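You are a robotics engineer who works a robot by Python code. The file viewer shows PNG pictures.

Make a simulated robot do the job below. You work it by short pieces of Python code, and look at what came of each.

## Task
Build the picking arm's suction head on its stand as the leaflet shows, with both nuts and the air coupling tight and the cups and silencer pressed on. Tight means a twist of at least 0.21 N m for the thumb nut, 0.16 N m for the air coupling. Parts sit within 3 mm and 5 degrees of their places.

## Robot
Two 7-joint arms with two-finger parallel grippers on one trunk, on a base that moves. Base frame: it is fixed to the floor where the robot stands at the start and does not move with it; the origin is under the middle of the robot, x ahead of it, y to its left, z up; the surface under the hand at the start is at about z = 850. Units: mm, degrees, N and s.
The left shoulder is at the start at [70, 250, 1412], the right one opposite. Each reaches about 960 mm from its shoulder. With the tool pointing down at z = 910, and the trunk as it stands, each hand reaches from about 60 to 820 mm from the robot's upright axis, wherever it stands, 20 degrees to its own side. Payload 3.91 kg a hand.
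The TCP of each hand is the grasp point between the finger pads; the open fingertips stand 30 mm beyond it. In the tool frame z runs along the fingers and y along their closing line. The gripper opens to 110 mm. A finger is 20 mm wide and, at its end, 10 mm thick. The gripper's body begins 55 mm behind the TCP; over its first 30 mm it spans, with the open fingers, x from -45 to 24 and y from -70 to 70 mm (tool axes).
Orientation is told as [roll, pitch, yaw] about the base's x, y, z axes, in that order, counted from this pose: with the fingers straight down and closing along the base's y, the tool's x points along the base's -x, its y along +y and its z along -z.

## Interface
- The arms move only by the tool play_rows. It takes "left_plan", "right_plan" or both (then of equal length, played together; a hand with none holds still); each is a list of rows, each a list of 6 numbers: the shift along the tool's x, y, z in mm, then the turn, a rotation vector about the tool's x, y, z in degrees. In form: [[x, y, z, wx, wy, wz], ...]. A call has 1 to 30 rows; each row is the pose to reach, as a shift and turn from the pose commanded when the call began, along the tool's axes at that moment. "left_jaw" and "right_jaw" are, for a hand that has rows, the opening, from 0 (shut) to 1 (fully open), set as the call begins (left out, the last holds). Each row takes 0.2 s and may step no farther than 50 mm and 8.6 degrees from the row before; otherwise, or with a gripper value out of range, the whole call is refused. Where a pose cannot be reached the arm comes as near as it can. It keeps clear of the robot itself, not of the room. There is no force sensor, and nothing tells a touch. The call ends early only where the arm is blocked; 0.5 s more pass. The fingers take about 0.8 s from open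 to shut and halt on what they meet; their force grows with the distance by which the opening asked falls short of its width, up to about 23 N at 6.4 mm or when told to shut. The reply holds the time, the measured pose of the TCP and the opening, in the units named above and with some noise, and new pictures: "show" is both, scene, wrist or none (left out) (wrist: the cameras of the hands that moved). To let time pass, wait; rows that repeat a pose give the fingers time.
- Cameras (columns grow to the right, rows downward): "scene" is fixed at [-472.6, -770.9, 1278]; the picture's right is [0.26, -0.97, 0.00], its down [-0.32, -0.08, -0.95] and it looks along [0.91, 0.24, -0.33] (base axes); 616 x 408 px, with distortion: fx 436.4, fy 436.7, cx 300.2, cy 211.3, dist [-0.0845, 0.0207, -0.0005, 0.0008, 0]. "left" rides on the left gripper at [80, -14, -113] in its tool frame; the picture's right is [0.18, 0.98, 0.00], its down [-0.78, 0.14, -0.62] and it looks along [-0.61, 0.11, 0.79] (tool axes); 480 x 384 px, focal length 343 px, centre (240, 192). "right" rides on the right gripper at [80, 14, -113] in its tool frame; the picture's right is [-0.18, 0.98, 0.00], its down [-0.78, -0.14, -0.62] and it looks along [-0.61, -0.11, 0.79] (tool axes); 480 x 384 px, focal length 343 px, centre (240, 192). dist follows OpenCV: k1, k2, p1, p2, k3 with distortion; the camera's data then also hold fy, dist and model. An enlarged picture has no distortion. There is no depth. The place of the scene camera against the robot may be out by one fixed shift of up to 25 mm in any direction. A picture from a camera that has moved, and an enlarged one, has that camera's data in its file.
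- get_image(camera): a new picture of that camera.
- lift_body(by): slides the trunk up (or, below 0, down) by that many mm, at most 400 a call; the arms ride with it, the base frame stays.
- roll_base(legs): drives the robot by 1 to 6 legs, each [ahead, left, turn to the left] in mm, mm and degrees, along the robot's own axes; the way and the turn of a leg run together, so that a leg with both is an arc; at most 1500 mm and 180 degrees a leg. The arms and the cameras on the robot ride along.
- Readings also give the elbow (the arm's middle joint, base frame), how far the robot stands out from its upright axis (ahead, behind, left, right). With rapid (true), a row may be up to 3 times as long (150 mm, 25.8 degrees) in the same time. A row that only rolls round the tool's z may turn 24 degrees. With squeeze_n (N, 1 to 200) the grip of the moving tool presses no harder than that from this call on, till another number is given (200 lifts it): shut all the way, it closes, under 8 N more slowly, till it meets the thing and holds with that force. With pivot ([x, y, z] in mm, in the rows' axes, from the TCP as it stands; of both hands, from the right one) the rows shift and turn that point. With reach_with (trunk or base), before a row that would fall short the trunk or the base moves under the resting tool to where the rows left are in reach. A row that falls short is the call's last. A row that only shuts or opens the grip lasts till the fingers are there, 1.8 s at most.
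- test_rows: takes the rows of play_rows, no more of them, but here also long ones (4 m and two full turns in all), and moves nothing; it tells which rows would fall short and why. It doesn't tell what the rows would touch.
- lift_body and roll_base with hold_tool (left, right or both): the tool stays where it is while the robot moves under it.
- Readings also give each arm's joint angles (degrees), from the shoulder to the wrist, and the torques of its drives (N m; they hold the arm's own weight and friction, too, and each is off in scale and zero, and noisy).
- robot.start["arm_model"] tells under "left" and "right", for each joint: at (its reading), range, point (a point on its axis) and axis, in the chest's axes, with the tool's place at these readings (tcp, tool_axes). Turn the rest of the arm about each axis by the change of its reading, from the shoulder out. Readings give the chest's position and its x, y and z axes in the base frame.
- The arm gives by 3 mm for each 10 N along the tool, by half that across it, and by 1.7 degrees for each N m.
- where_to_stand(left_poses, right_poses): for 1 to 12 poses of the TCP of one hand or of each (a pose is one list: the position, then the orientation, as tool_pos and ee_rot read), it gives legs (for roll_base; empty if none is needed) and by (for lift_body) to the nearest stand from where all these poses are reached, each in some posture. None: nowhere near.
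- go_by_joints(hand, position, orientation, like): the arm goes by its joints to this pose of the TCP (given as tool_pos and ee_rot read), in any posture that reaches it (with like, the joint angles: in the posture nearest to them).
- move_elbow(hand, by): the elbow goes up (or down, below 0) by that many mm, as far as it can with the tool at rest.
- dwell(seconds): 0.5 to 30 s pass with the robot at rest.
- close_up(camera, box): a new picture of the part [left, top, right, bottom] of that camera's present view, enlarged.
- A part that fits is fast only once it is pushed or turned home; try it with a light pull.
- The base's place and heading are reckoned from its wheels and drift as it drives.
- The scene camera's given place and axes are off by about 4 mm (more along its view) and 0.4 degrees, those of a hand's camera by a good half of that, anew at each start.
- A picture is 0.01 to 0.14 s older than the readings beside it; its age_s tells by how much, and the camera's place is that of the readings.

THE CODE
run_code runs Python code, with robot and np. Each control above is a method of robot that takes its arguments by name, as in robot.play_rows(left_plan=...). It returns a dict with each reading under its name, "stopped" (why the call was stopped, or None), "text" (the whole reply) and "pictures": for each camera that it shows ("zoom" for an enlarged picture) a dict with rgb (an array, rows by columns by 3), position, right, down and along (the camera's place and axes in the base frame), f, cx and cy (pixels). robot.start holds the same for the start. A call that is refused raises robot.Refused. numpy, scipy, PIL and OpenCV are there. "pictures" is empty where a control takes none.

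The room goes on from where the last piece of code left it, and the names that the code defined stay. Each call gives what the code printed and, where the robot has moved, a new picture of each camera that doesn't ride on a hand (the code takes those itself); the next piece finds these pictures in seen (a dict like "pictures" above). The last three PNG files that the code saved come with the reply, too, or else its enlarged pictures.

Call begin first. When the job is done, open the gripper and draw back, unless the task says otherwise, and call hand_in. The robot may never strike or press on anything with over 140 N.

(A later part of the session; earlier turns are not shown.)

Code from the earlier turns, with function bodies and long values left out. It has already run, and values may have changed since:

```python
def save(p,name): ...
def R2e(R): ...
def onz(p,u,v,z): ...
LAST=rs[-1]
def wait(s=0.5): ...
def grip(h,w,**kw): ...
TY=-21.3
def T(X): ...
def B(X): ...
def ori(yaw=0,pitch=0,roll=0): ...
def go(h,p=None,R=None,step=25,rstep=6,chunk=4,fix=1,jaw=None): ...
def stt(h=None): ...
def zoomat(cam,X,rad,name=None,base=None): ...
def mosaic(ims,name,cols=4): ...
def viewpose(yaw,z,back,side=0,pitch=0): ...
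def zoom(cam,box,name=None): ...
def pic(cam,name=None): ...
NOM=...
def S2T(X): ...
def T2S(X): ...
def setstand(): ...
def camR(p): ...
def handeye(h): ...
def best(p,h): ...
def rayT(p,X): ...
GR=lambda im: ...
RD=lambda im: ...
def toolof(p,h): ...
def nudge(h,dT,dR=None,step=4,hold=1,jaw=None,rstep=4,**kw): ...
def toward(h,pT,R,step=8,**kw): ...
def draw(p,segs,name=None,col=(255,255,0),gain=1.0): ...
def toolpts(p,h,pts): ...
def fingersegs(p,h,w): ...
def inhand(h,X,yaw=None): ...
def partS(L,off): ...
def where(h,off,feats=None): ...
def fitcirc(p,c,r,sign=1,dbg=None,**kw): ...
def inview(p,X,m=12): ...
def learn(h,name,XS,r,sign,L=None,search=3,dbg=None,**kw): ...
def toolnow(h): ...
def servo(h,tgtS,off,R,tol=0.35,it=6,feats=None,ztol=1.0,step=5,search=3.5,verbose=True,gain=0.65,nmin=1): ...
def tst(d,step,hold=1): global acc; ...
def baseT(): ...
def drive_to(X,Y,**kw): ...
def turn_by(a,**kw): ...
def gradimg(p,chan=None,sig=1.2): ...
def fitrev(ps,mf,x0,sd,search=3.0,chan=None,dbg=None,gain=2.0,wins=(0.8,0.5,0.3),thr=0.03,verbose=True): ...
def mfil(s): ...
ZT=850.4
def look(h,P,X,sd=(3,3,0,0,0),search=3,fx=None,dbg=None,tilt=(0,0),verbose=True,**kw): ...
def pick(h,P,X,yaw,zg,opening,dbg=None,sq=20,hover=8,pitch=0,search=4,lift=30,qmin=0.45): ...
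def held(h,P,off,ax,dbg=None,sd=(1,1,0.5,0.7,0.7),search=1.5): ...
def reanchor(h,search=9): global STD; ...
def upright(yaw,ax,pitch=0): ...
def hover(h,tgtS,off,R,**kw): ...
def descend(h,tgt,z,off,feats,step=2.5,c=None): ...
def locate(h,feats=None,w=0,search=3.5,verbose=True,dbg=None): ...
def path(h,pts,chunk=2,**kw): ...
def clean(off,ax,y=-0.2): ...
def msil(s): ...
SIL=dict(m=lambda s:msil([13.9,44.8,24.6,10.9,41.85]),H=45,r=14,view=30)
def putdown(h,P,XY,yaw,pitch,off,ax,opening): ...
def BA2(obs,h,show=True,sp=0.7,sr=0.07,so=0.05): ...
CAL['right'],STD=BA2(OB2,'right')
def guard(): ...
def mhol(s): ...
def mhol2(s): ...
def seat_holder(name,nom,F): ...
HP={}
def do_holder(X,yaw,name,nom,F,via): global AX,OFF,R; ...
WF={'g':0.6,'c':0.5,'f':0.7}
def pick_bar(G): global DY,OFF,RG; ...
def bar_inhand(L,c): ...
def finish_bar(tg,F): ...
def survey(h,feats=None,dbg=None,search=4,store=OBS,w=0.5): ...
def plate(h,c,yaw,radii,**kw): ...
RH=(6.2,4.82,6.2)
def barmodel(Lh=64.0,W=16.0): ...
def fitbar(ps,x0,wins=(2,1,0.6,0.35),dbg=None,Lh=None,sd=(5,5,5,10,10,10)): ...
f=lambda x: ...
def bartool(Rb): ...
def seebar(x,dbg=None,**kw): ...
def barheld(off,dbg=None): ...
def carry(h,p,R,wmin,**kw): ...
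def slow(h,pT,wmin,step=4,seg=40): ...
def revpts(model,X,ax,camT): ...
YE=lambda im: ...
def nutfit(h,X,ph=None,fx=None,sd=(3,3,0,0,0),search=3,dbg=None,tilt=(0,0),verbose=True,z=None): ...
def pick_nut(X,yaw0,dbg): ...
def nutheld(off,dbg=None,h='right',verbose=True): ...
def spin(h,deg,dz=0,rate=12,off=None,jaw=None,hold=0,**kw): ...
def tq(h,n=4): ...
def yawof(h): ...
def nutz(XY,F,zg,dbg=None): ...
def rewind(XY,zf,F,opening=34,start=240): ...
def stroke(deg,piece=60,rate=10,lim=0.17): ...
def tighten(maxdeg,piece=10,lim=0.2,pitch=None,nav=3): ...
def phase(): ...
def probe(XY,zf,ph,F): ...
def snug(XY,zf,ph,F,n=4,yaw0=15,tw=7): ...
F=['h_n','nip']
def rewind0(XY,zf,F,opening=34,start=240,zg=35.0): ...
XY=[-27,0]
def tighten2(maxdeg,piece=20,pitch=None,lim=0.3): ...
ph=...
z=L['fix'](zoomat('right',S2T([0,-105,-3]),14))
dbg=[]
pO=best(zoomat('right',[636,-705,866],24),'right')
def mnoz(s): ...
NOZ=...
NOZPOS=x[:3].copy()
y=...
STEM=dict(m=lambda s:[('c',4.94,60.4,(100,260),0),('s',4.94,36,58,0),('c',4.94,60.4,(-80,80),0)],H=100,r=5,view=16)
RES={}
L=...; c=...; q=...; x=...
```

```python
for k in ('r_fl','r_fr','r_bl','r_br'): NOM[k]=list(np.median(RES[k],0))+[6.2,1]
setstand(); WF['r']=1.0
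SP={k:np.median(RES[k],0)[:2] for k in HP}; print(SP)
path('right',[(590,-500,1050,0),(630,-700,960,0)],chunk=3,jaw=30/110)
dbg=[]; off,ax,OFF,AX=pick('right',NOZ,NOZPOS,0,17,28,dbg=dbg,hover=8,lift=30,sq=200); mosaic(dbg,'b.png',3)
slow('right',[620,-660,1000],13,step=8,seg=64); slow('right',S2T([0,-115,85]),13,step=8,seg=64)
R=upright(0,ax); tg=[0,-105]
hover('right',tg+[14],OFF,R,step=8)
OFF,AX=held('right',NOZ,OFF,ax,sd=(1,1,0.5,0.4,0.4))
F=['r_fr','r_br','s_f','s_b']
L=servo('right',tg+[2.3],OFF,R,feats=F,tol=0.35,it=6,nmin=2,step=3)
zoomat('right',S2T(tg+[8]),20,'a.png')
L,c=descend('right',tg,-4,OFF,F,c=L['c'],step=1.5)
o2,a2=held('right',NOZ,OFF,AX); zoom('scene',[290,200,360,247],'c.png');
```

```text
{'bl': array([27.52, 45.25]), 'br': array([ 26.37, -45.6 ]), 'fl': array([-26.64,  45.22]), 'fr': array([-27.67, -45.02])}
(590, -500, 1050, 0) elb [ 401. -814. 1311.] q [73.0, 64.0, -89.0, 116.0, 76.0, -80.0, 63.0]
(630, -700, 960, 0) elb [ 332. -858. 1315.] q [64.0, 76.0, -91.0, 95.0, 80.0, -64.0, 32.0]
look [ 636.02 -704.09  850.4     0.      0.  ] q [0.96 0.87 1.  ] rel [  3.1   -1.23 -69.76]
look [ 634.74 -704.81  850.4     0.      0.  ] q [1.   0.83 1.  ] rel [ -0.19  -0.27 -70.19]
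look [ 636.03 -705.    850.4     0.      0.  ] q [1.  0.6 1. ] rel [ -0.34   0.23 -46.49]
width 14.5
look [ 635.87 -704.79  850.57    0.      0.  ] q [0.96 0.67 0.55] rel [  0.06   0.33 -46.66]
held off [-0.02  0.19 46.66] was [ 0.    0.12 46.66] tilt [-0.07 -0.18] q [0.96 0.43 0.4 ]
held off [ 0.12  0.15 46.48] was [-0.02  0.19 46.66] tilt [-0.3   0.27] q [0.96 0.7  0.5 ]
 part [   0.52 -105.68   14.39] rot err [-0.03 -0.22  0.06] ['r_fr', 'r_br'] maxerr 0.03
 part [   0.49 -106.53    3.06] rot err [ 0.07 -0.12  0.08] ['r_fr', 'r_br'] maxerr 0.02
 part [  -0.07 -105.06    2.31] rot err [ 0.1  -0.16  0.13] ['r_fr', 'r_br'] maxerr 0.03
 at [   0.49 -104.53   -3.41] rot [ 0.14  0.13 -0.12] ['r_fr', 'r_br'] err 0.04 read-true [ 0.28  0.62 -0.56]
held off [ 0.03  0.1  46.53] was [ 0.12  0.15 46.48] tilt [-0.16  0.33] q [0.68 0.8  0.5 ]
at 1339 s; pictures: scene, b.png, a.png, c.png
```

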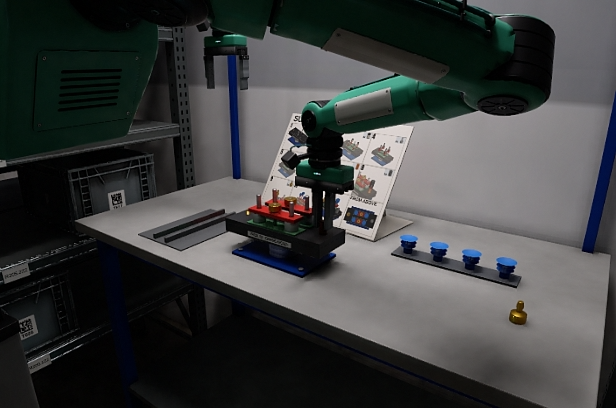

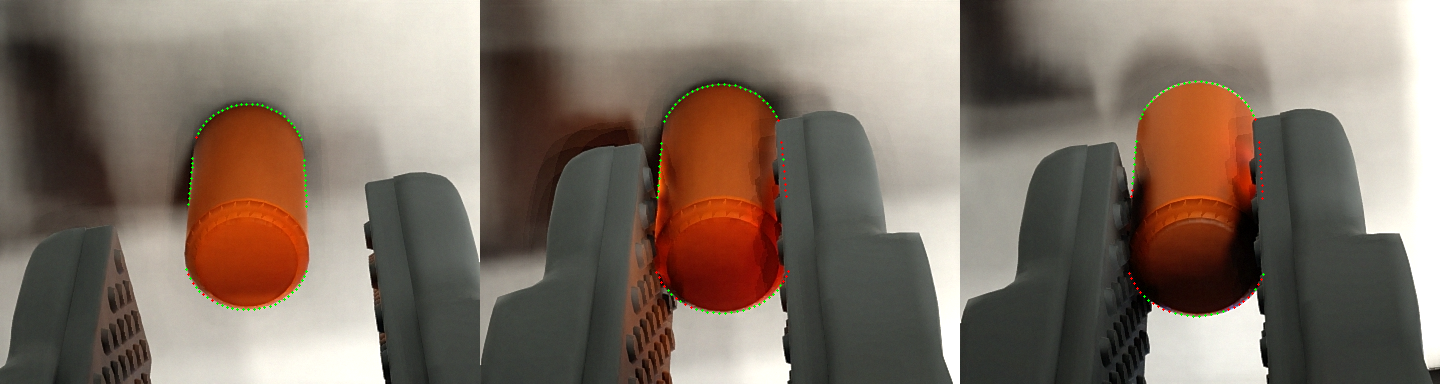

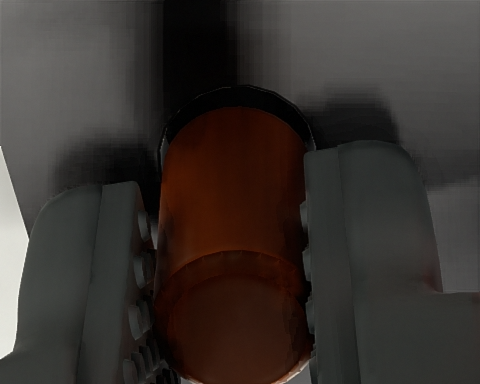

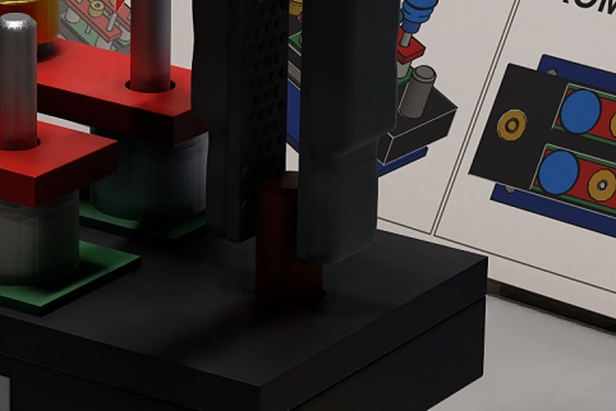

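```python
def pressdown(tg,off,F,zc,c,dz=2,maxlag=2.0,zmin=-20,h='right',gain=0.4,verbose=True):
    while zc>zmin:
        e=(S2T([tg[0],tg[1],0])-S2T([c[0],c[1],0]))*gain
        nudge(h,[e[0],e[1],-dz],step=1); zc-=dz
        L=locate(h,F,verbose=False); c=partS(L,off)
        if verbose: print('cmd %.1f'%zc,c,'lag %.1f'%(c[2]-zc),L['keys'],LAST[h+'_joint torques'][:4],LAST[h+'_width'])
        if c[2]-zc>maxlag: break
    return zc,c,L
zc,c,L=pressdown(tg,OFF,F,-4,c,zmin=-15)
nudge('right',[0,0,c[2]-zc-0.5],step=1)
grip('right',22); wait(0.5); nudge('right',[0,0,35],step=6)
L=locate('right',F); dbg=[]
NOZT=dict(NOZ); NOZT['m']=lambda s:[('c',7.98,30.45,(105,255),-1),('s',7.98,13,28,-1)]
x,q,_,_=look('right',NOZT,S2T([0,-105,c[2]]),sd=(2,2,0.3,0,0),fx=L['fix'],dbg=dbg,search=2); NP=T2S(x[:3]); print(NP)
zoom('scene',[290,200,360,247],'c.png')
nudge('right',[0,0,60],step=12)
path('right',[(640,-330,1070,20),(680,-200,1050,40)],chunk=3,jaw=44/110); stt()
p=best(pic('right'),'right'); dbg.append(p['rgb']); mosaic(dbg,'a.png')
```

```text
cmd -6.0 [  -0.24 -104.96   -5.19] lag 0.8 ['r_fr', 'r_br'] [16.83, 4.93, 8.83, 3.45] 14.5
cmd -8.0 [  -0.43 -104.62   -7.82] lag 0.2 ['r_fr', 'r_br'] [16.48, 4.14, 8.83, 4.09] 14.5
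cmd -10.0 [   0.03 -104.53   -9.46] lag 0.5 ['r_fr', 'r_br'] [17.97, 3.62, 9.43, 3.22] 14.5
cmd -12.0 [  -0.08 -104.78   -9.98] lag 2.0 ['r_fr', 'r_br'] [14.91, 5.19, 7.7, 2.22] 14.5
loc right ['r_fr', 'r_br'] maxerr 0.04 toolS [   0.19 -106.24   70.67] rot [ 0.16 -0.3  -0.17] true-read [ 0.67 -0.63 -0.25]
look [ 560.17 -430.56  918.44    0.      0.  ] q [0.9  0.95] rel [ -0.55   1.17 -80.61]
[  -0.37 -105.07   -9.94]
(640, -330, 1070, 20) elb [ 513. -679. 1296.] q [76.0, 39.0, -88.0, 103.0, 78.0, -86.0, 54.0]
(680, -200, 1050, 40) elb [ 547. -549. 1283.] q [76.0, 20.0, -89.0, 83.0, 78.0, -85.0, 34.0]
left T [ 691.28  -38.42 1229.  ] [-0.2  0.   0.5] w 110.1 q [90.1, 25.6, -82.7, 81.1, -91.1, 97.0, -133.9] elbT [ 414.  211. 1374.]
right T [ 677.41 -203.   1048.9 ] [-0.1  0.1 40. ] w 44.0 q [76.4, 19.8, -89.4, 83.1, 77.5, -84.6, 33.6] elbT [ 547. -549. 1283.]
at 1353 s; pictures: scene, c.png, a.png
```

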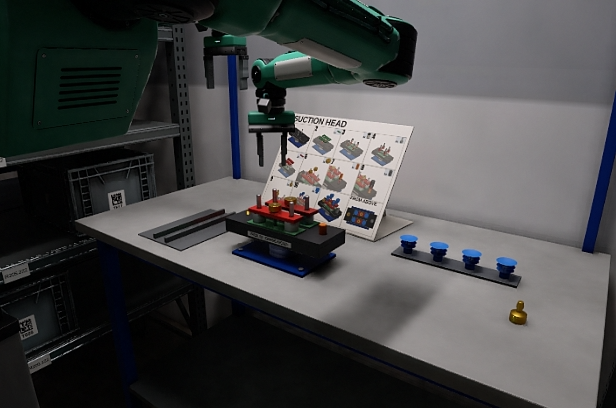

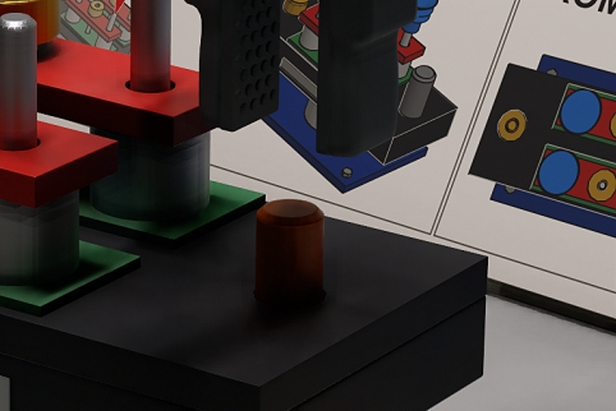

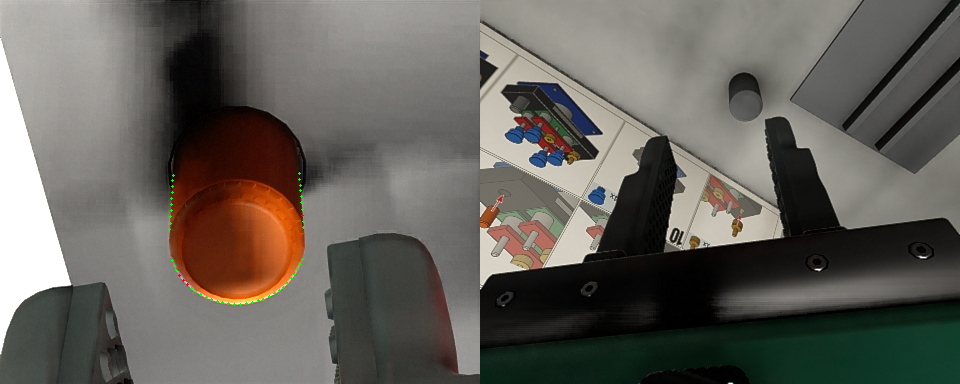

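```python
path('left',[(710,-20,1320,0)])
path('right',[(690,-170,970,10)],chunk=2)
dbg=[]; off,ax,OFF,AX=pick('right',SIL,[696,-166,ZT],10,16,42,dbg=dbg,hover=8,lift=30,sq=200,search=8,qmin=0.4); mosaic(dbg,'b.png',3)
slow('right',[690,-175,1050],24,step=8,seg=64); slow('right',[660,-400,1050],24,step=10,seg=80); slow('right',S2T([0,-108,110]),24,step=8,seg=64)
R=upright(0,ax); tg=list((NP[:2]+[0,-105])/2)
hover('right',tg+[36],OFF,R,step=8)
dbg=[]; OFF,AX=held('right',SIL,OFF,ax,sd=(1,1,0.5,0.4,0.4),dbg=dbg)
L=servo('right',tg+[24.3],OFF,R,feats=F,tol=0.35,it=6,nmin=2,step=3)
mosaic(dbg,'a.png'); zoom('scene',[290,195,360,242],'c.png');
```

```text
(710, -20, 1320, 0) elb [ 418.  196. 1424.] q [97.0, 24.0, -80.0, 73.0, -88.0, 104.0, -139.0]
(690, -170, 970, 10) elb [ 539. -502. 1238.] q [70.0, 13.0, -90.0, 71.0, 73.0, -80.0, 60.0]
look [ 698.57 -165.47  850.4     0.      0.  ] q [0.57 0.86 0.36 0.58 0.7 ] rel [  2.34   2.32 -81.62]
look [ 698.37 -164.63  850.4     0.      0.  ] q [0.71 0.82 0.32 0.5  0.6 ] rel [ -0.82   0.7  -83.5 ]
look [ 698.52 -164.79  850.4     0.      0.  ] q [0.82 0.86 0.43 0.57 0.75] rel [ -1.05  -0.83 -46.54]
look [ 698.99 -164.77  850.4     0.      0.  ] q [0.46 0.79 0.32 0.38 0.5 ] rel [ -0.12  -0.27 -47.35]
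width 26.6
look [ 697.46 -164.78  851.68    0.      0.  ] q [0.75 0.71 0.57 0.68 0.8 ] rel [ -0.97   0.13 -45.46]
held off [ 0.72  0.63 45.48] was [ 0.68  0.57 45.46] tilt [ 0.23 -0.46] q [0.5  0.75 0.29 0.67 0.65]
held off [ 0.69  0.58 45.49] was [ 0.72  0.63 45.48] tilt [ 0.28 -0.38] q [0.54 0.79 0.5  0.58 0.55]
 part [   0.41 -104.34   33.88] rot err [-0.34 -0.09 -0.24] ['r_fr', 'r_br', 's_b'] maxerr 0.07
 part [   0.56 -104.34   25.01] rot err [0.04 0.08 0.28] ['r_fr', 'r_br'] maxerr 0.03
 part [  -0.06 -105.     25.  ] rot err [-0.04  0.01  0.26] ['r_fr', 'r_br'] maxerr 0.05
at 1383 s; pictures: scene, b.png, a.png, c.png
```

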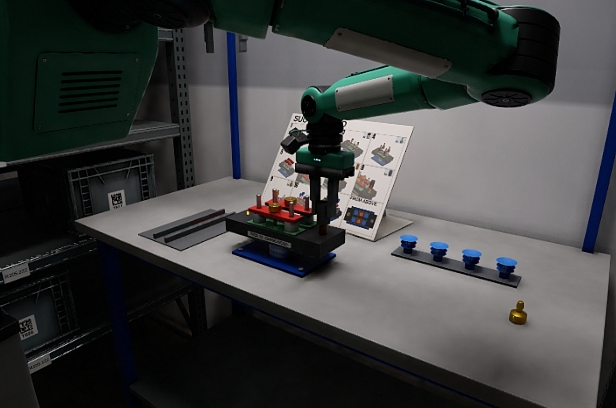

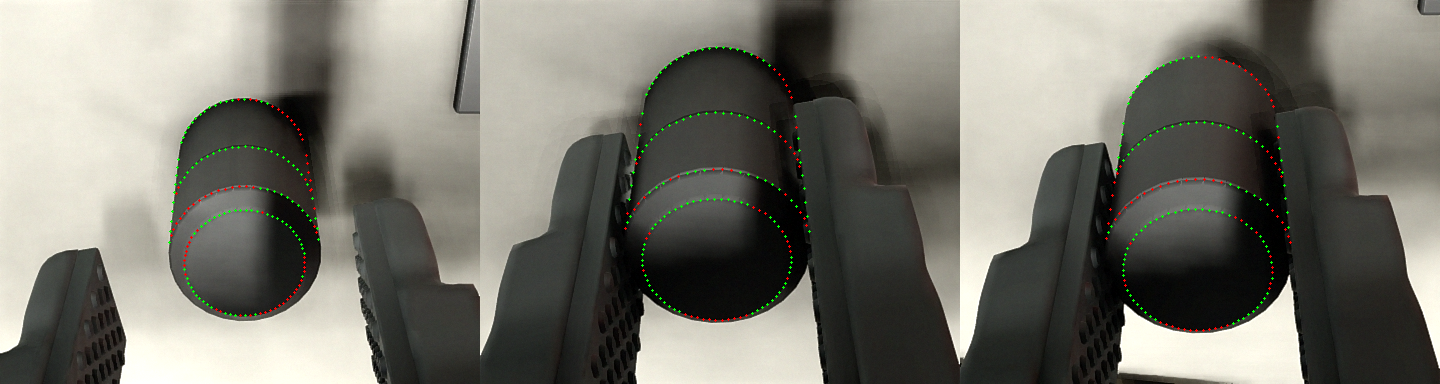

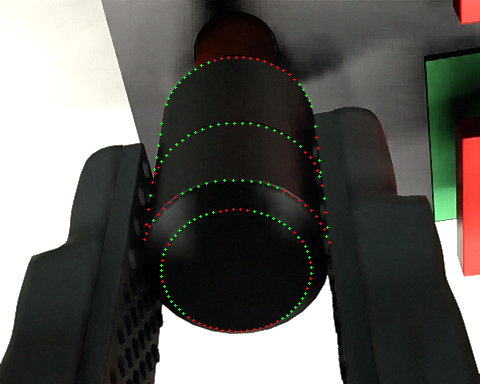

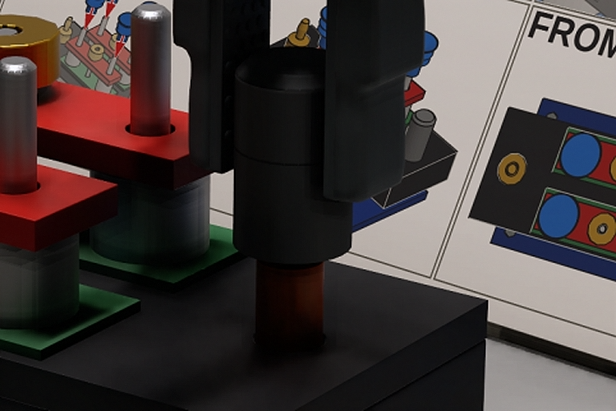

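```python
OFF[1]=0.3
zc,c,L=pressdown(tg,OFF,F,L['c'][2],L['c'],maxlag=3.0,zmin=-4)
o2,a2=held('right',SIL,OFF,AX,search=2); zoom('scene',[290,200,360,247],'c.png');
```

```text
cmd 23.0 [  -0.28 -106.02   22.29] lag -0.7 ['r_fr', 'r_br'] [16.69, 4.66, 9.14, 2.74] 26.6
cmd 21.0 [   0.08 -105.98   20.01] lag -1.0 ['r_fr', 'r_br'] [16.73, 4.09, 8.82, 2.45] 26.6
cmd 19.0 [  -0.73 -105.42   19.41] lag 0.4 ['r_fr', 'r_br'] [16.83, 4.76, 8.92, 3.01] 26.6
cmd 17.0 [  -0.21 -105.44   17.1 ] lag 0.1 ['r_fr', 'r_br'] [17.02, 4.64, 9.04, 3.03] 26.6
cmd 15.0 [   0.32 -104.51   14.47] lag -0.5 ['r_fr', 'r_br'] [17.58, 3.61, 9.23, 3.19] 26.6
cmd 13.0 [  -0.06 -104.82   12.2 ] lag -0.8 ['r_fr', 'r_br'] [16.97, 5.2, 9.43, 2.78] 26.6
cmd 11.0 [   0.06 -104.98   10.2 ] lag -0.8 ['r_fr', 'r_br'] [16.49, 4.02, 8.86, 2.96] 26.6
cmd 9.0 [  -0.35 -105.42    7.69] lag -1.3 ['r_fr', 'r_br'] [16.78, 4.45, 8.8, 3.05] 26.6
cmd 7.0 [  -0.63 -105.84    6.81] lag -0.2 ['r_fr', 'r_br'] [16.94, 4.83, 9.26, 3.17] 26.6
cmd 5.0 [   1.11 -105.17    4.2 ] lag -0.8 ['r_fr', 'r_br'] [16.76, 3.97, 8.99, 3.04] 26.6
cmd 3.0 [   0.06 -104.95    2.41] lag -0.6 ['r_fr', 'r_br'] [16.8, 4.61, 8.77, 3.34] 26.6
cmd 1.0 [  -0.12 -105.14    0.93] lag -0.1 ['r_fr', 'r_br'] [16.7, 4.15, 9.22, 4.2] 26.6
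cmd -1.0 [  -0.13 -105.1     0.95] lag 2.0 ['r_fr', 'r_br'] [15.2, 3.06, 7.11, 3.33] 26.5
cmd -3.0 [  -0.12 -105.09    0.98] lag 4.0 ['r_fr', 'r_br'] [14.59, 2.66, 6.6, 1.58] 26.5
held off [ 0.9   0.48 45.3 ] was [ 0.69  0.3  45.49] tilt [ 0.16 -0.2 ] q [0.68 0.68 0.5  0.76 0.4 ]
at 1396 s; pictures: scene, c.png
```

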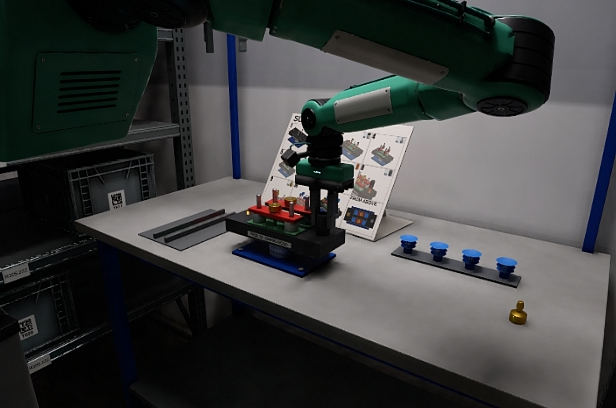

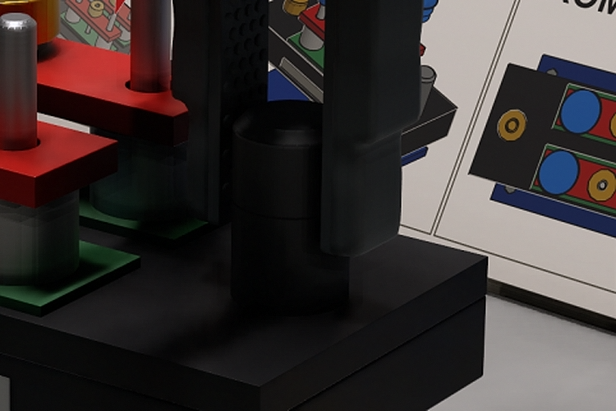

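```python
zc,c,L=pressdown(tg,OFF,F,zc,c,dz=1.5,maxlag=8.5,zmin=-10,gain=0)
o2,a2=held('right',SIL,OFF,AX,search=2); zoom('scene',[290,200,360,247],'c.png');
```

```text
cmd -4.5 [  -0.1  -105.08    0.98] lag 5.5 ['r_fr', 'r_br'] [12.96, 2.0, 6.44, 2.46] 26.5
cmd -6.0 [  -0.1  -105.11    1.  ] lag 7.0 ['r_fr', 'r_br'] [11.4, 1.48, 4.65, 1.5] 26.5
cmd -7.5 [   0.1  -105.11    0.83] lag 8.3 ['r_fr', 'r_br'] [9.28, 2.17, 3.55, 1.48] 26.6
cmd -9.0 [   0.19 -105.1     0.67] lag 9.7 ['r_fr', 'r_br'] [9.16, 2.49, 2.97, 0.47] 26.6
held off [ 1.11  0.49 45.06] was [ 0.69  0.3  45.49] tilt [-0.02 -0.22] q [0.71 0.68 0.43 0.78 0.45]
at 1399 s; pictures: scene, c.png
```

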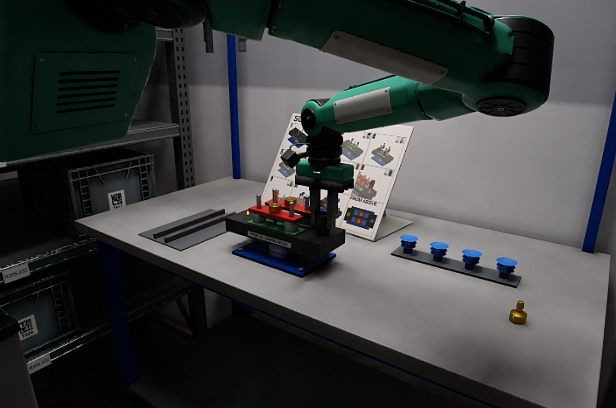

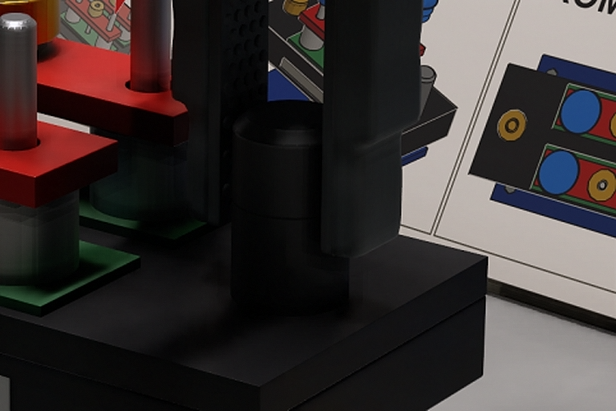

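```python
nudge('right',[0,0,c[2]-zc-1],step=1.5); zc=c[2]-1
for i in range(4):
    nudge('right',[0,0,0.9],step=1); zc+=0.9
    L=locate('right',F,verbose=False); c=partS(L,OFF); print('cmd %.1f'%zc,c,'lag %.1f'%(c[2]-zc),LAST['right_joint torques'][:4])
    if c[2]>2.5: break
o2,a2=held('right',SIL,OFF,AX,search=2); zoom('scene',[290,200,360,247],'c.png');
```

```text
cmd 0.6 [   0.15 -105.12    0.71] lag 0.1 [16.75, 3.94, 8.5, 4.26]
cmd 1.5 [  -0.01 -105.15    0.71] lag -0.8 [16.4, 3.54, 8.23, 4.02]
cmd 2.4 [  -0.04 -105.18    0.72] lag -1.6 [17.05, 3.68, 9.17, 4.7]
cmd 3.3 [  -0.05 -105.21    0.7 ] lag -2.6 [17.68, 3.92, 9.46, 5.05]
held off [ 1.    0.59 44.98] was [ 0.69  0.3  45.49] tilt [ 0.1  -0.36] q [0.71 0.57 0.46 0.72 0.45]
at 1403 s; pictures: scene, c.png
```

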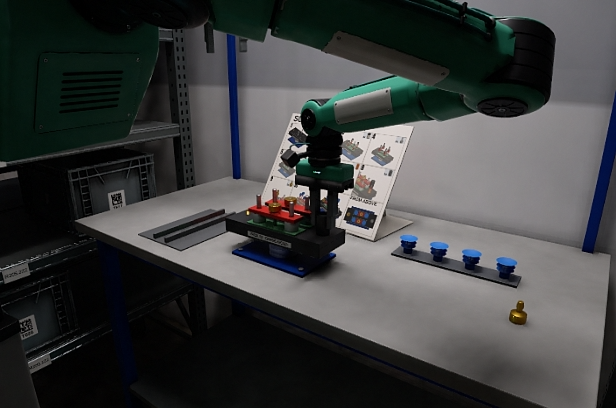

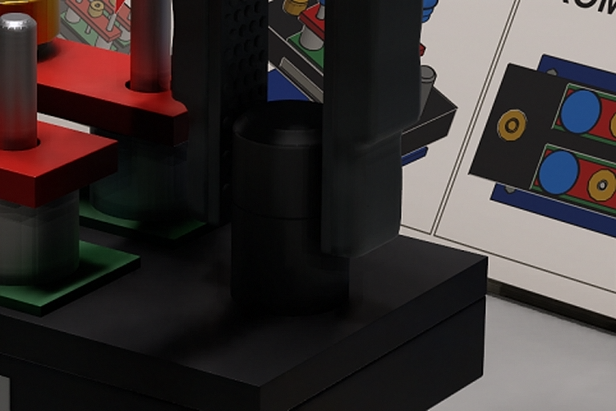

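```python
nudge('right',[0,0,-2.3],step=1); grip('right',34); wait(0.5); nudge('right',[0,0,45],step=6)
L=locate('right',F); dbg=[]
x,q,_,_=look('right',SIL,S2T([0,-105,0]),sd=(0.2,0.2,2,0,0),fx=L['fix'],dbg=dbg,search=0); print(T2S(x[:3])); save(dict(rgb=dbg[0]),'b.png')
nudge('right',[0,0,30],step=12)
path('right',[(590,-600,1030,0),(575,-800,970,0)],chunk=3,jaw=44/110)
pC=best(zoomat('right',[585,-816,870],28,'a.png'),'right'); zoom('scene',[492,292,544,327],'c.png');
```

```text
loc right ['r_fr', 'r_br', 's_b'] maxerr 0.03 toolS [  -0.43 -104.89   90.22] rot [-0.38  0.13 -0.19] true-read [-0.48 -0.66  0.6 ]
look [ 560.4  -430.43  929.26    0.      0.  ] q [0.89 0.68 0.39 0.78 1.  ] rel [  0.3   -0.05 -89.34]
[  -0.14 -104.93    0.87]
(590, -600, 1030, 0) elb [ 338. -853. 1326.] q [67.0, 75.0, -87.0, 113.0, 76.0, -74.0, 49.0]
(575, -800, 970, 0) elb [ 262. -884. 1350.] q [57.0, 87.0, -88.0, 95.0, 85.0, -59.0, 19.0]
at 1414 s; pictures: scene, b.png, a.png, c.png
```

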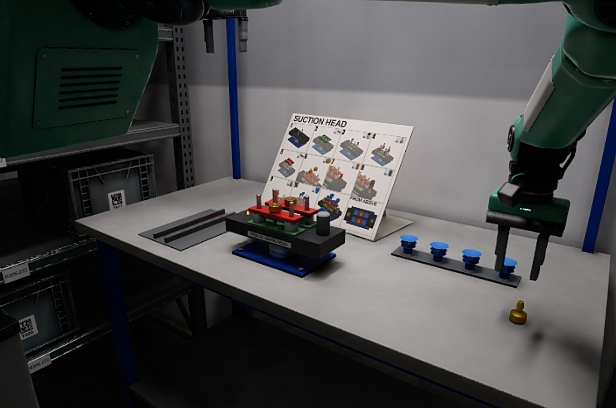

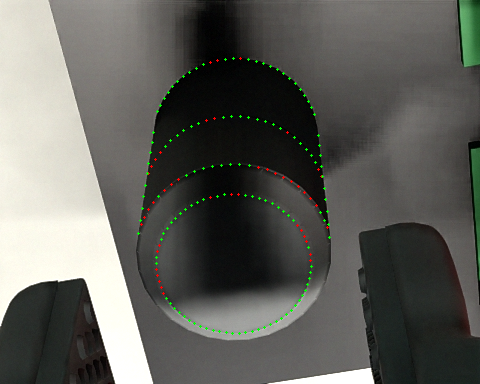

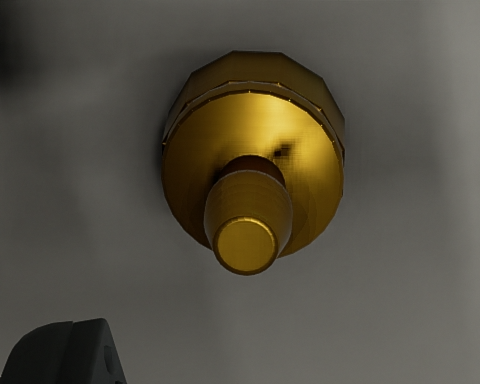

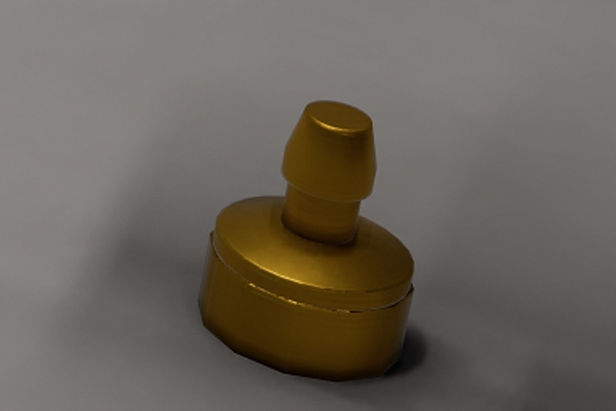

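```python
def cpmodel(z,X,p0):
    d=T(z['position'])-np.array(X[:3]); ca=np.degrees(np.arctan2(d[1],d[0])); rel=(p0+30*np.arange(12)+15-ca+180)%360-180
    near=[k for k in range(12) if abs(rel[k])<62]
    return lambda s:[('p',s[1],0.1,s[0],near,0),('c',s[2],s[3],(-150,150),0),('c',s[4],s[5],(-180,180),0),('p',s[1],s[6],s[0],near,0)]
print(T(onz(pC,256,52,ZT)),T(onz(pC,234,51,ZT)),T(onz(pC,281,54,ZT)),[T(onz(pC,245,246,zz)) for zz in (886,890,894)])
best_=None
for p0 in (0,7.5,15,22.5):
    dd=[]; x,q=fitrev(pC,cpmodel(pC,[585,-816,ZT],p0),[585,-816,ZT,0,0,p0,14,13.4,14.5,3.9,39,11.3],[4,4,0,0,0,10,0.5,0.5,2,0.5,4,2],search=5,dbg=dd,wins=(1.5,1,0.6,0.3),gain=1.8,chan=lambda im:im[...,0])
    if best_ is None or q.mean()>best_[0]: best_=(q.mean(),x,dd)
mosaic(best_[2],'a.png'); xc=best_[1]
```

```text
[ 571.59 -812.05  850.4 ] [ 570.85 -815.27  850.4 ] [ 572.56 -808.41  850.4 ] [array([ 585.45, -815.11,  886.  ]), array([ 583.55, -814.5 ,  890.  ]), array([ 581.64, -813.88,  894.  ])]
fit [ 584.7  -814.73  850.4     0.      0.      2.17   13.99   13.17   15.93
    3.94   36.88   12.68] q [1.   0.78 1.   0.75]
fit [ 584.72 -814.74  850.4     0.      0.      2.14   14.01   13.17   15.87
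    3.94   36.83   12.64] q [1.   0.75 1.   0.7 ]
fit [ 584.83 -814.78  850.4     0.      0.      7.73   14.05   13.19   15.62
    3.94   36.6    12.02] q [0.6  0.75 1.   0.45]
fit [ 584.87 -814.79  850.4     0.      0.     31.9    14.16   13.2    15.53
    3.94   36.51   12.68] q [1.   0.77 0.99 0.8 ]
at 1414 s; pictures: a.png
```

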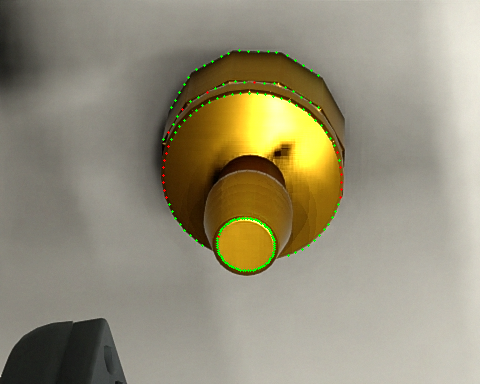

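```python
CS=[14.02,13.17,15.85,3.94,36.8,12.65]
def cpfit(h,X,ph=None,fx=None,sd=(3,3,0,0,0),search=3,dbg=None,tilt=(0,0),verbose=True):
    fx=fx or (lambda p:best(p,h)); z=fx(zoomat(h,np.array(X[:3])+[0,0,17],25+search)); res=[]
    for p0 in ([ph] if ph is not None else [0,7.5,15,22.5]):
        m=cpmodel(z,X,p0); dd=[]
        x,q=fitrev(z,lambda s:m([s[0]]+CS),list(X[:3])+list(tilt)+[p0],list(sd)+[10],search=search,dbg=dd,chan=lambda im:im[...,0],verbose=False,gain=1.8); res.append((q[[0,3]].mean(),x,q,dd))
    _,x,q,dd=max(res,key=lambda r:r[0]); x[5]%=30
    if dbg is not None: dbg+=dd
    tp,tR=toolof(z,h)
    if verbose: print('cp',x,'q',q,'rel',x[:3]-tp)
    return x,q,tp,tR
def cpheld(off,dbg=None,h='right'):
    tp,tR=toolnow(h); a=T(-tR[:,2]); t=np.degrees(np.arctan(a[:2]/a[2])); yaw=R2e(tR)[2]-TY
    x,q,tp,tR=cpfit(h,tp+T(tR@off),None,sd=(1,1,0.5,0.3,0.3),search=1.5,dbg=dbg,tilt=t,verbose=False)
    o=tR.T@B(x[:3]-tp); print('cp held',o,'was',off,'phase %.1f'%((x[5]-yaw)%30-15),'tilt',x[3:5]-t,'q',q); return o
h='right'; x=xc[:6].copy(); dbg=[]
yaw=x[5]+15; R=ori(yaw)
go(h,B(x[:3]+[0,0,76]),R,chunk=3,fix=0,jaw=38/110,step=15)
x,q,tp,tR=cpfit(h,x,x[5],dbg=dbg); nudge(h,x[:3]+[0,0,33.8]-tp,R@tR.T,step=5)
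for i in range(3):
    x,q,tp,tR=cpfit(h,x,x[5],search=2); e=x[:3]+[0,0,33.6]-tp
    if np.hypot(*e[:2])<0.6 and abs(e[2])<0.8: break
    nudge(h,e*0.7)
grip(h,0,squeeze_n=200); wait(0.5); print('width',LAST['right_width'])
x,q,tp,tR=cpfit(h,x,x[5],sd=(3,3,0.7,0,0),search=2,dbg=dbg); off=tR.T@B(x[:3]-tp)
nudge(h,[0,0,25],step=4); OFF=cpheld(off,dbg)
slow(h,[590,-700,1000],24,step=8,seg=64); slow(h,[570,-480,1050],24,step=10,seg=80); slow(h,S2T([0,105,118]),24,step=10,seg=80)
RN=ori(STD[3]); go(h,B(S2T([0,105,26]))-RN@OFF,RN,step=8,fix=0)
OFF=cpheld(OFF); F=['r_fl','r_bl','s_f','s_b']; tg=[0,105]
L=servo(h,tg+[12.5],OFF,RN,feats=F,tol=0.35,it=7,nmin=2,step=3)
mosaic(dbg,'b.png',3); pic('right','a.png'); zoom('scene',[220,180,290,227],'c.png');
```

```text
cp [ 583.23 -816.17  850.4     0.      0.     21.75] q [0.15 0.55 0.64 0.4 ] rel [  0.72  -1.06 -74.92]
cp [ 584.01 -815.12  850.4     0.      0.     18.86] q [0.16 0.5  0.47 0.12] rel [  0.36  -0.15 -34.88]
cp [ 583.51 -815.29  850.4     0.      0.     16.59] q [0.15 0.67 0.53 0.05] rel [ -0.82   0.87 -33.26]
cp [ 583.07 -815.81  850.4     0.      0.     13.84] q [0.2  0.6  0.51 0.05] rel [  0.21  -0.25 -34.11]
width 26.9
cp [ 582.75 -815.85  850.98    0.      0.     15.31] q [0.2  0.82 0.53 0.45] rel [ -0.83  -0.09 -33.  ]
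cp held [ 0.55  0.55 32.85] was [ 0.5   0.53 33.  ] phase -13.5 tilt [-0.04 -0.19] q [0.15 0.78 0.44 0.4 ]
cp held [ 0.36  0.34 32.27] was [ 0.55  0.55 32.85] phase 0.4 tilt [ 0.   -0.39] q [0.55 0.37 0.47 0.7 ]
 part [  1.29 105.47  28.59] rot err [ 0.17  0.57 -0.39] ['r_fl', 's_b'] maxerr 0.03
 part [ -0.74 105.27  10.8 ] rot err [-0.05 -0.41  0.3 ] ['r_fl', 'r_bl'] maxerr 0.13
 part [ -1.09 105.91  12.4 ] rot err [ 0.14  0.23 -0.15] ['r_fl', 'r_bl'] maxerr 0.11
 part [  0.26 105.49  12.51] rot err [ 0.03  0.24 -0.23] ['r_fl', 'r_bl'] maxerr 0.10
 part [  0.08 104.4   13.23] rot err [ 0.06  0.28 -0.14] ['r_fl', 'r_bl'] maxerr 0.11
 part [  0.01 104.78  12.94] rot err [ 0.06  0.27 -0.13] ['r_fl', 'r_bl'] maxerr 0.11
at 1449 s; pictures: scene, b.png, a.png, c.png
```

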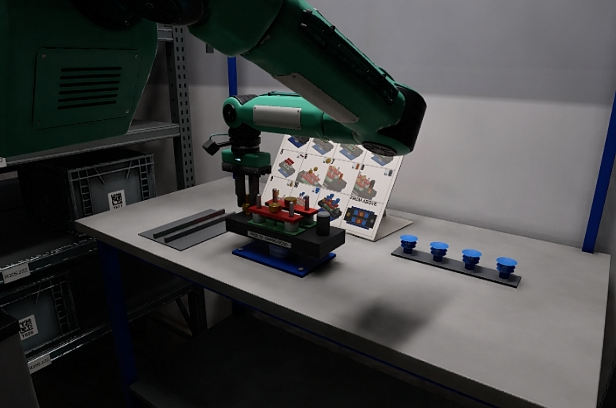

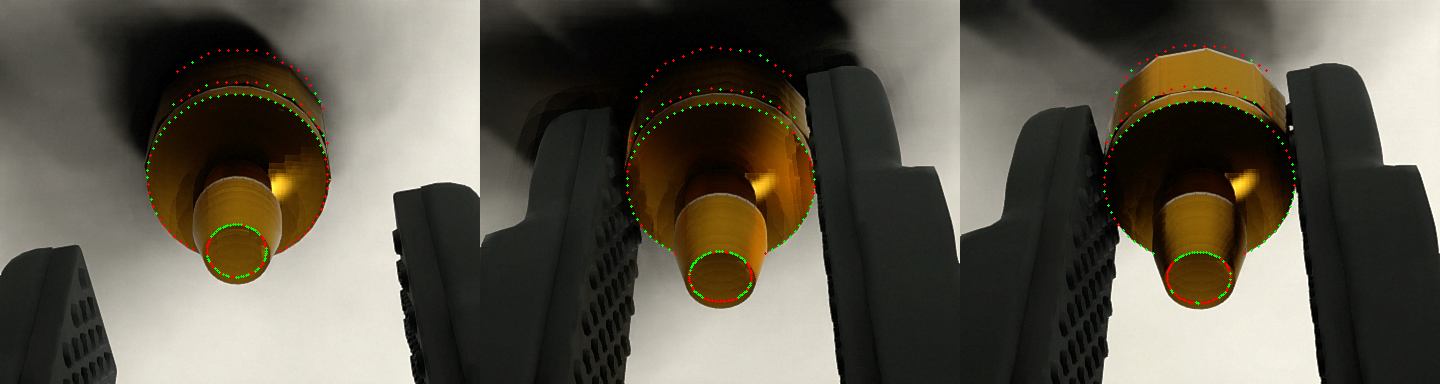

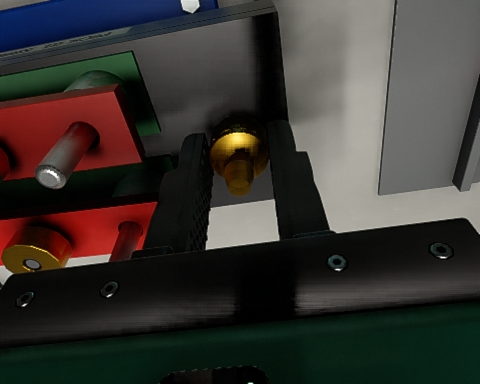

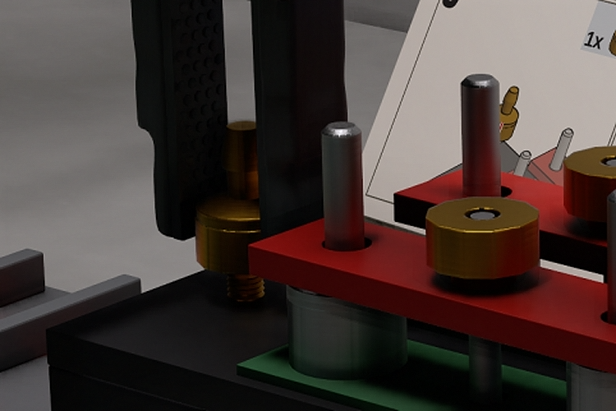

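```python
nudge('right',[0,0,6],step=3)
tp,tR=toolnow('right'); X=tp+T(tR@OFF); z=best(zoomat('right',X+[0,0,17],24),'right'); tp,tR=toolof(z,'right'); X=tp+T(tR@np.array([0.4,0.22,33.5]))
yaw=R2e(tR)[2]-TY; p0=(yaw+15)%30; dbg=[np.clip(z['rgb']*2.5,0,255).astype(np.uint8)]
m=cpmodel(z,X,p0)
x,q=fitrev(z,m,list(X)+[0,0,p0,14.0,13.2,15.5,3.94,36.8,12.2],[2,2,0,0,0,3,0.05,0.3,1,0.3,1,1],search=2,dbg=dbg,wins=(1,0.7,0.5,0.3),gain=2.5,chan=lambda im:im[...,0])
print(tR.T@B(x[:3]-tp)); mosaic(dbg,'a.png')
```

```text
fit [ 562.69 -220.72  945.52    0.      0.     15.07   14.     13.16   15.54
    4.52   36.88   12.08] q [0.95 0.65 0.75 0.95]
[-0.36  0.43 33.5 ]
at 1449 s; pictures: scene, a.png
```

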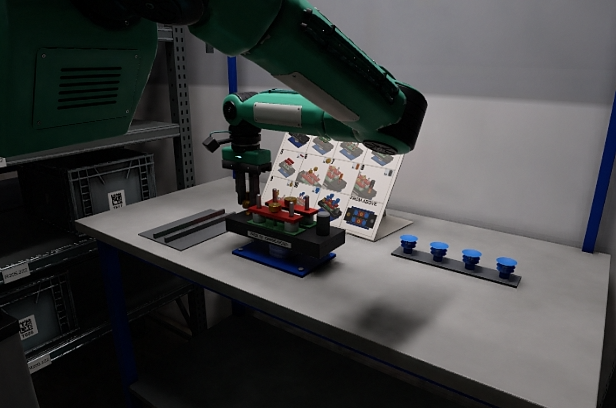

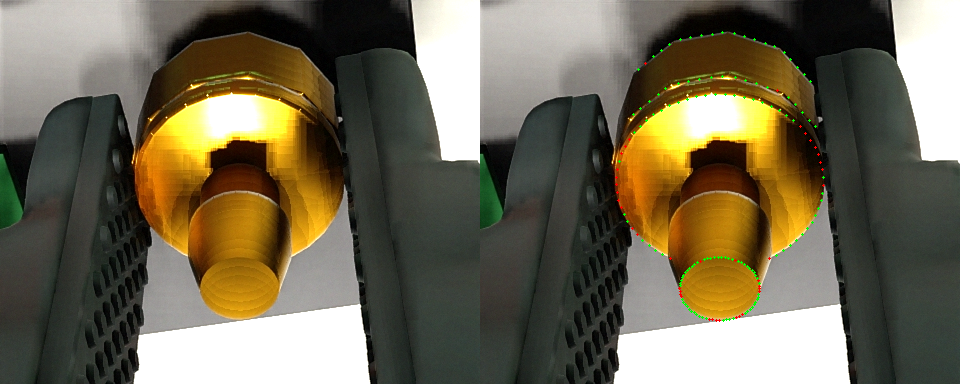

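```python
CS=[14.0,13.16,15.54,4.5,36.88,12.08]; OFF=np.array([-0.25,0.33,33.3])
L=servo(h,tg+[12.5],OFF,RN,feats=F,tol=0.35,it=7,nmin=2,step=3)
zc,c,L=pressdown(tg,OFF,F,L['c'][2],L['c'],dz=1.5,maxlag=2.0,zmin=-2)
dbg=[]; o2=cpheld(OFF,dbg); mosaic(dbg,'a.png'); zoom('scene',[220,185,290,232],'c.png');
```

```text
part [  1.17 103.99  17.62] rot err [ 0.15  0.26 -0.16] ['r_fl', 's_b'] maxerr 0.04
 part [ -0.36 104.5   12.71] rot err [ 0.09  0.26 -0.18] ['r_fl', 'r_bl'] maxerr 0.13
 part [  0.45 105.04  12.84] rot err [ 0.02  0.21 -0.13] ['r_fl', 'r_bl'] maxerr 0.08
 part [  0.32 105.55  12.44] rot err [ 0.12  0.26 -0.17] ['r_fl', 'r_bl'] maxerr 0.12
 part [ -0.25 104.92  12.65] rot err [ 0.    0.28 -0.08] ['r_fl', 'r_bl'] maxerr 0.04
cmd 11.2 [ -0.47 104.96  10.9 ] lag -0.3 ['r_fl', 'r_bl'] [21.1, -0.77, 9.18, 4.73] 26.9
cmd 9.7 [ -0.71 105.51   9.92] lag 0.3 ['r_fl', 'r_bl'] [21.09, -0.79, 8.83, 4.06] 26.9
cmd 8.2 [ -0.18 105.02   7.7 ] lag -0.4 ['r_fl', 'r_bl'] [21.01, 0.5, 9.47, 4.7] 26.9
cmd 6.7 [ -0.29 105.23   6.3 ] lag -0.3 ['r_fl', 'r_bl'] [21.75, 0.99, 10.07, 3.91] 26.7
cmd 5.2 [ -0.28 105.24   6.32] lag 1.2 ['r_fl', 'r_bl'] [19.67, 0.94, 8.5, 2.89] 26.7
cmd 3.7 [ -0.27 105.23   6.3 ] lag 2.6 ['r_fl', 'r_bl'] [19.32, 1.45, 7.84, 1.97] 26.7
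cp held [ 0.12  0.37 33.65] was [-0.25  0.33 33.3 ] phase -1.3 tilt [0.1  0.08] q [0.8  0.67 0.85 0.85]
at 1456 s; pictures: scene, a.png, c.png
```

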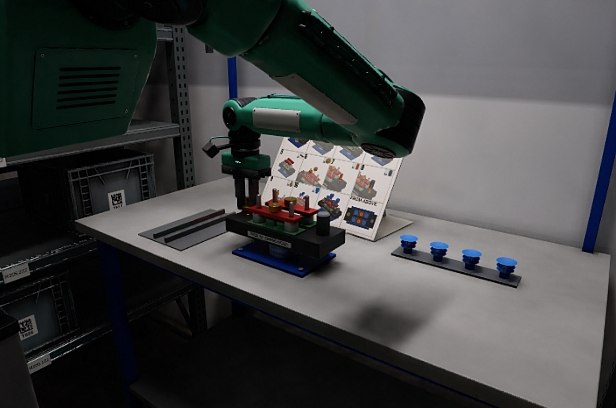

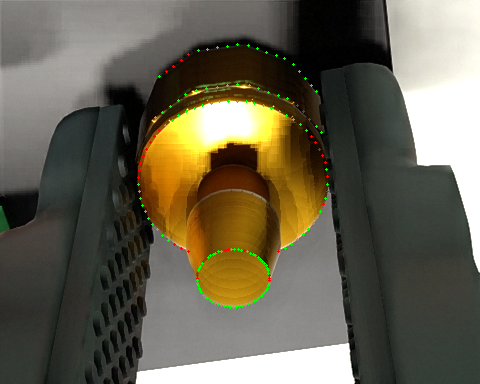

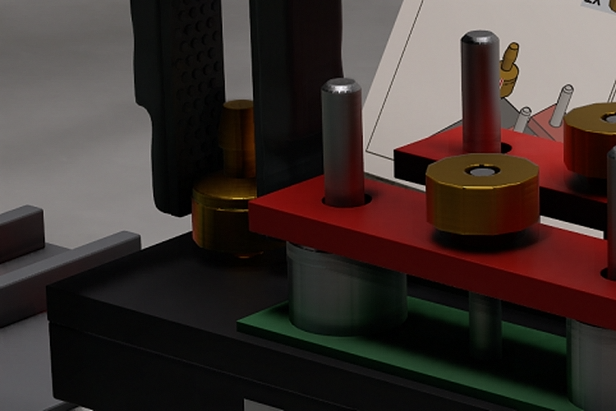

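```python
OFF=np.array([0,0.3,33.5])
nudge('right',[0,0,1.0],step=1); zc+=1
spin('right',-120,rate=8,off=OFF); spin('right',-120,rate=8,off=OFF); print(LAST['right_tool_pos'][2],LAST['right_joint angles'][6],LAST['right_width'])
nudge('right',[0,0,-0.7],step=1); zc-=0.7
for i in range(4):
    spin('right',60,dz=0.2,rate=7,off=OFF); zc-=0.2
    print(round(yawof('right')),LAST['right_tool_pos'][2],LAST['right_joint torques'],LAST['right_width'])
L=locate('right',F); c=partS(L,OFF); print('cmd',zc,c)
def cpz(zg,dbg=None):
    L=locate('right',F,verbose=False)
    x,q,_,_=cpfit('right',S2T([0,105,zg]),fx=L['fix'],sd=(0.15,0.15,3,0,0),search=0,dbg=dbg,verbose=False)
    return L,T2S(x[:3]),x[5],q
dbg=[]; L,c2,ph,q=cpz(c[2],dbg); print(c2,ph,q); mosaic(dbg,'a.png'); zoom('scene',[220,185,290,232],'c.png');
```

```text
966.0 -148.0 27.5
180 965.1 [22.5, 1.73, 10.0, 0.98, -0.22, -0.33, 0.02] 27.0
120 964.8 [21.38, 0.61, 9.63, 1.6, -0.35, -0.17, 0.0] 27.0
60 964.6 [22.38, 0.5, 10.2, 2.16, -0.73, 0.0, 0.08] 26.4
0 965.1 [21.96, 2.03, 9.94, 3.2, -0.65, -0.58, 0.09] 26.2
loc right ['r_fl', 'r_bl'] maxerr 0.10 toolS [ -0.69 105.    36.96] rot [-0.01 -0.18  0.21] true-read [-0.68 -0.01  0.24]
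cmd 3.15269290480387 [ -0.58 105.29   3.46]
[ -0.28 105.26   4.37] 29.30713701104793 [0.9  0.63 0.82 0.75]
at 1472 s; pictures: scene, a.png, c.png
```

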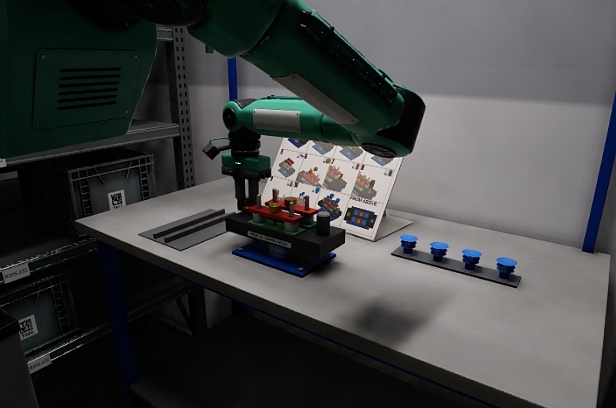

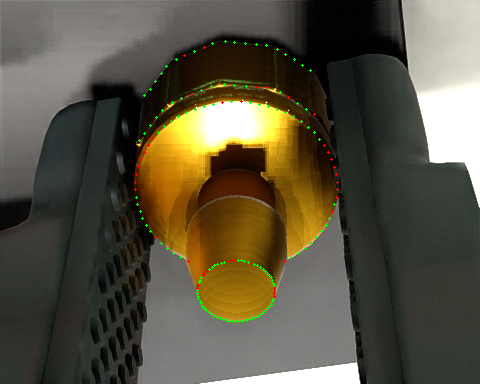

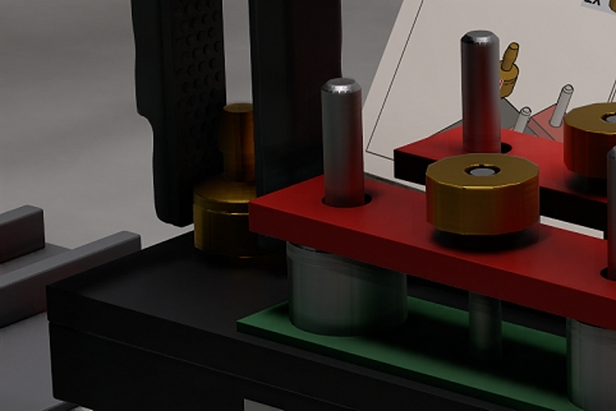

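```python
spin('right',60,dz=0.2,rate=7); XY=[0,105]; PITCH=1.4; zf=4.6
for k in range(2):
    rewind0(XY,zf,F,zg=33.5)
    hit=tighten2(240,piece=40,lim=0.17,pitch=PITCH/0.6)
    if hit: break
    dbg=[]; L,c,ph,q=cpz(zf-PITCH*240/360,dbg); print('cp at',c,'ph',ph,q,'tool',T2S(L['pT']))
    if tighten2(60,piece=30,lim=0.17,pitch=PITCH/0.6): break
    zf=c[2]-PITCH*60/360
    zoom('scene',[220,185,290,232],'bc'[k]+'.png')
mosaic(dbg,'a.png')
```

```text
Traceback (most recent call last):
  File "code141", line 4, in <module>
    rewind0(XY,zf,F,zg=33.5)
    ~~~~~~~^^^^^^^^^^^^^^^^^
  File "code124", line 8, in rewind0
    L=servo('right',XY+[zf],np.array([0,0.2,zg]),ori(STD[3]),feats=F,tol=0.45,it=3,nmin=2,step=2,verbose=False); print(' centred',L['c'])
  File "code44", line 8, in servo
    if L['n']<nmin or L['err'].max()>0.3: raise Stop('poor fix')
                                          ^^^^^^^^^^^^^^^^^^^^^^
Stop: poor fix
at 1477 s; pictures: scene, 4258_zoom.png, 4259_zoom.png
```

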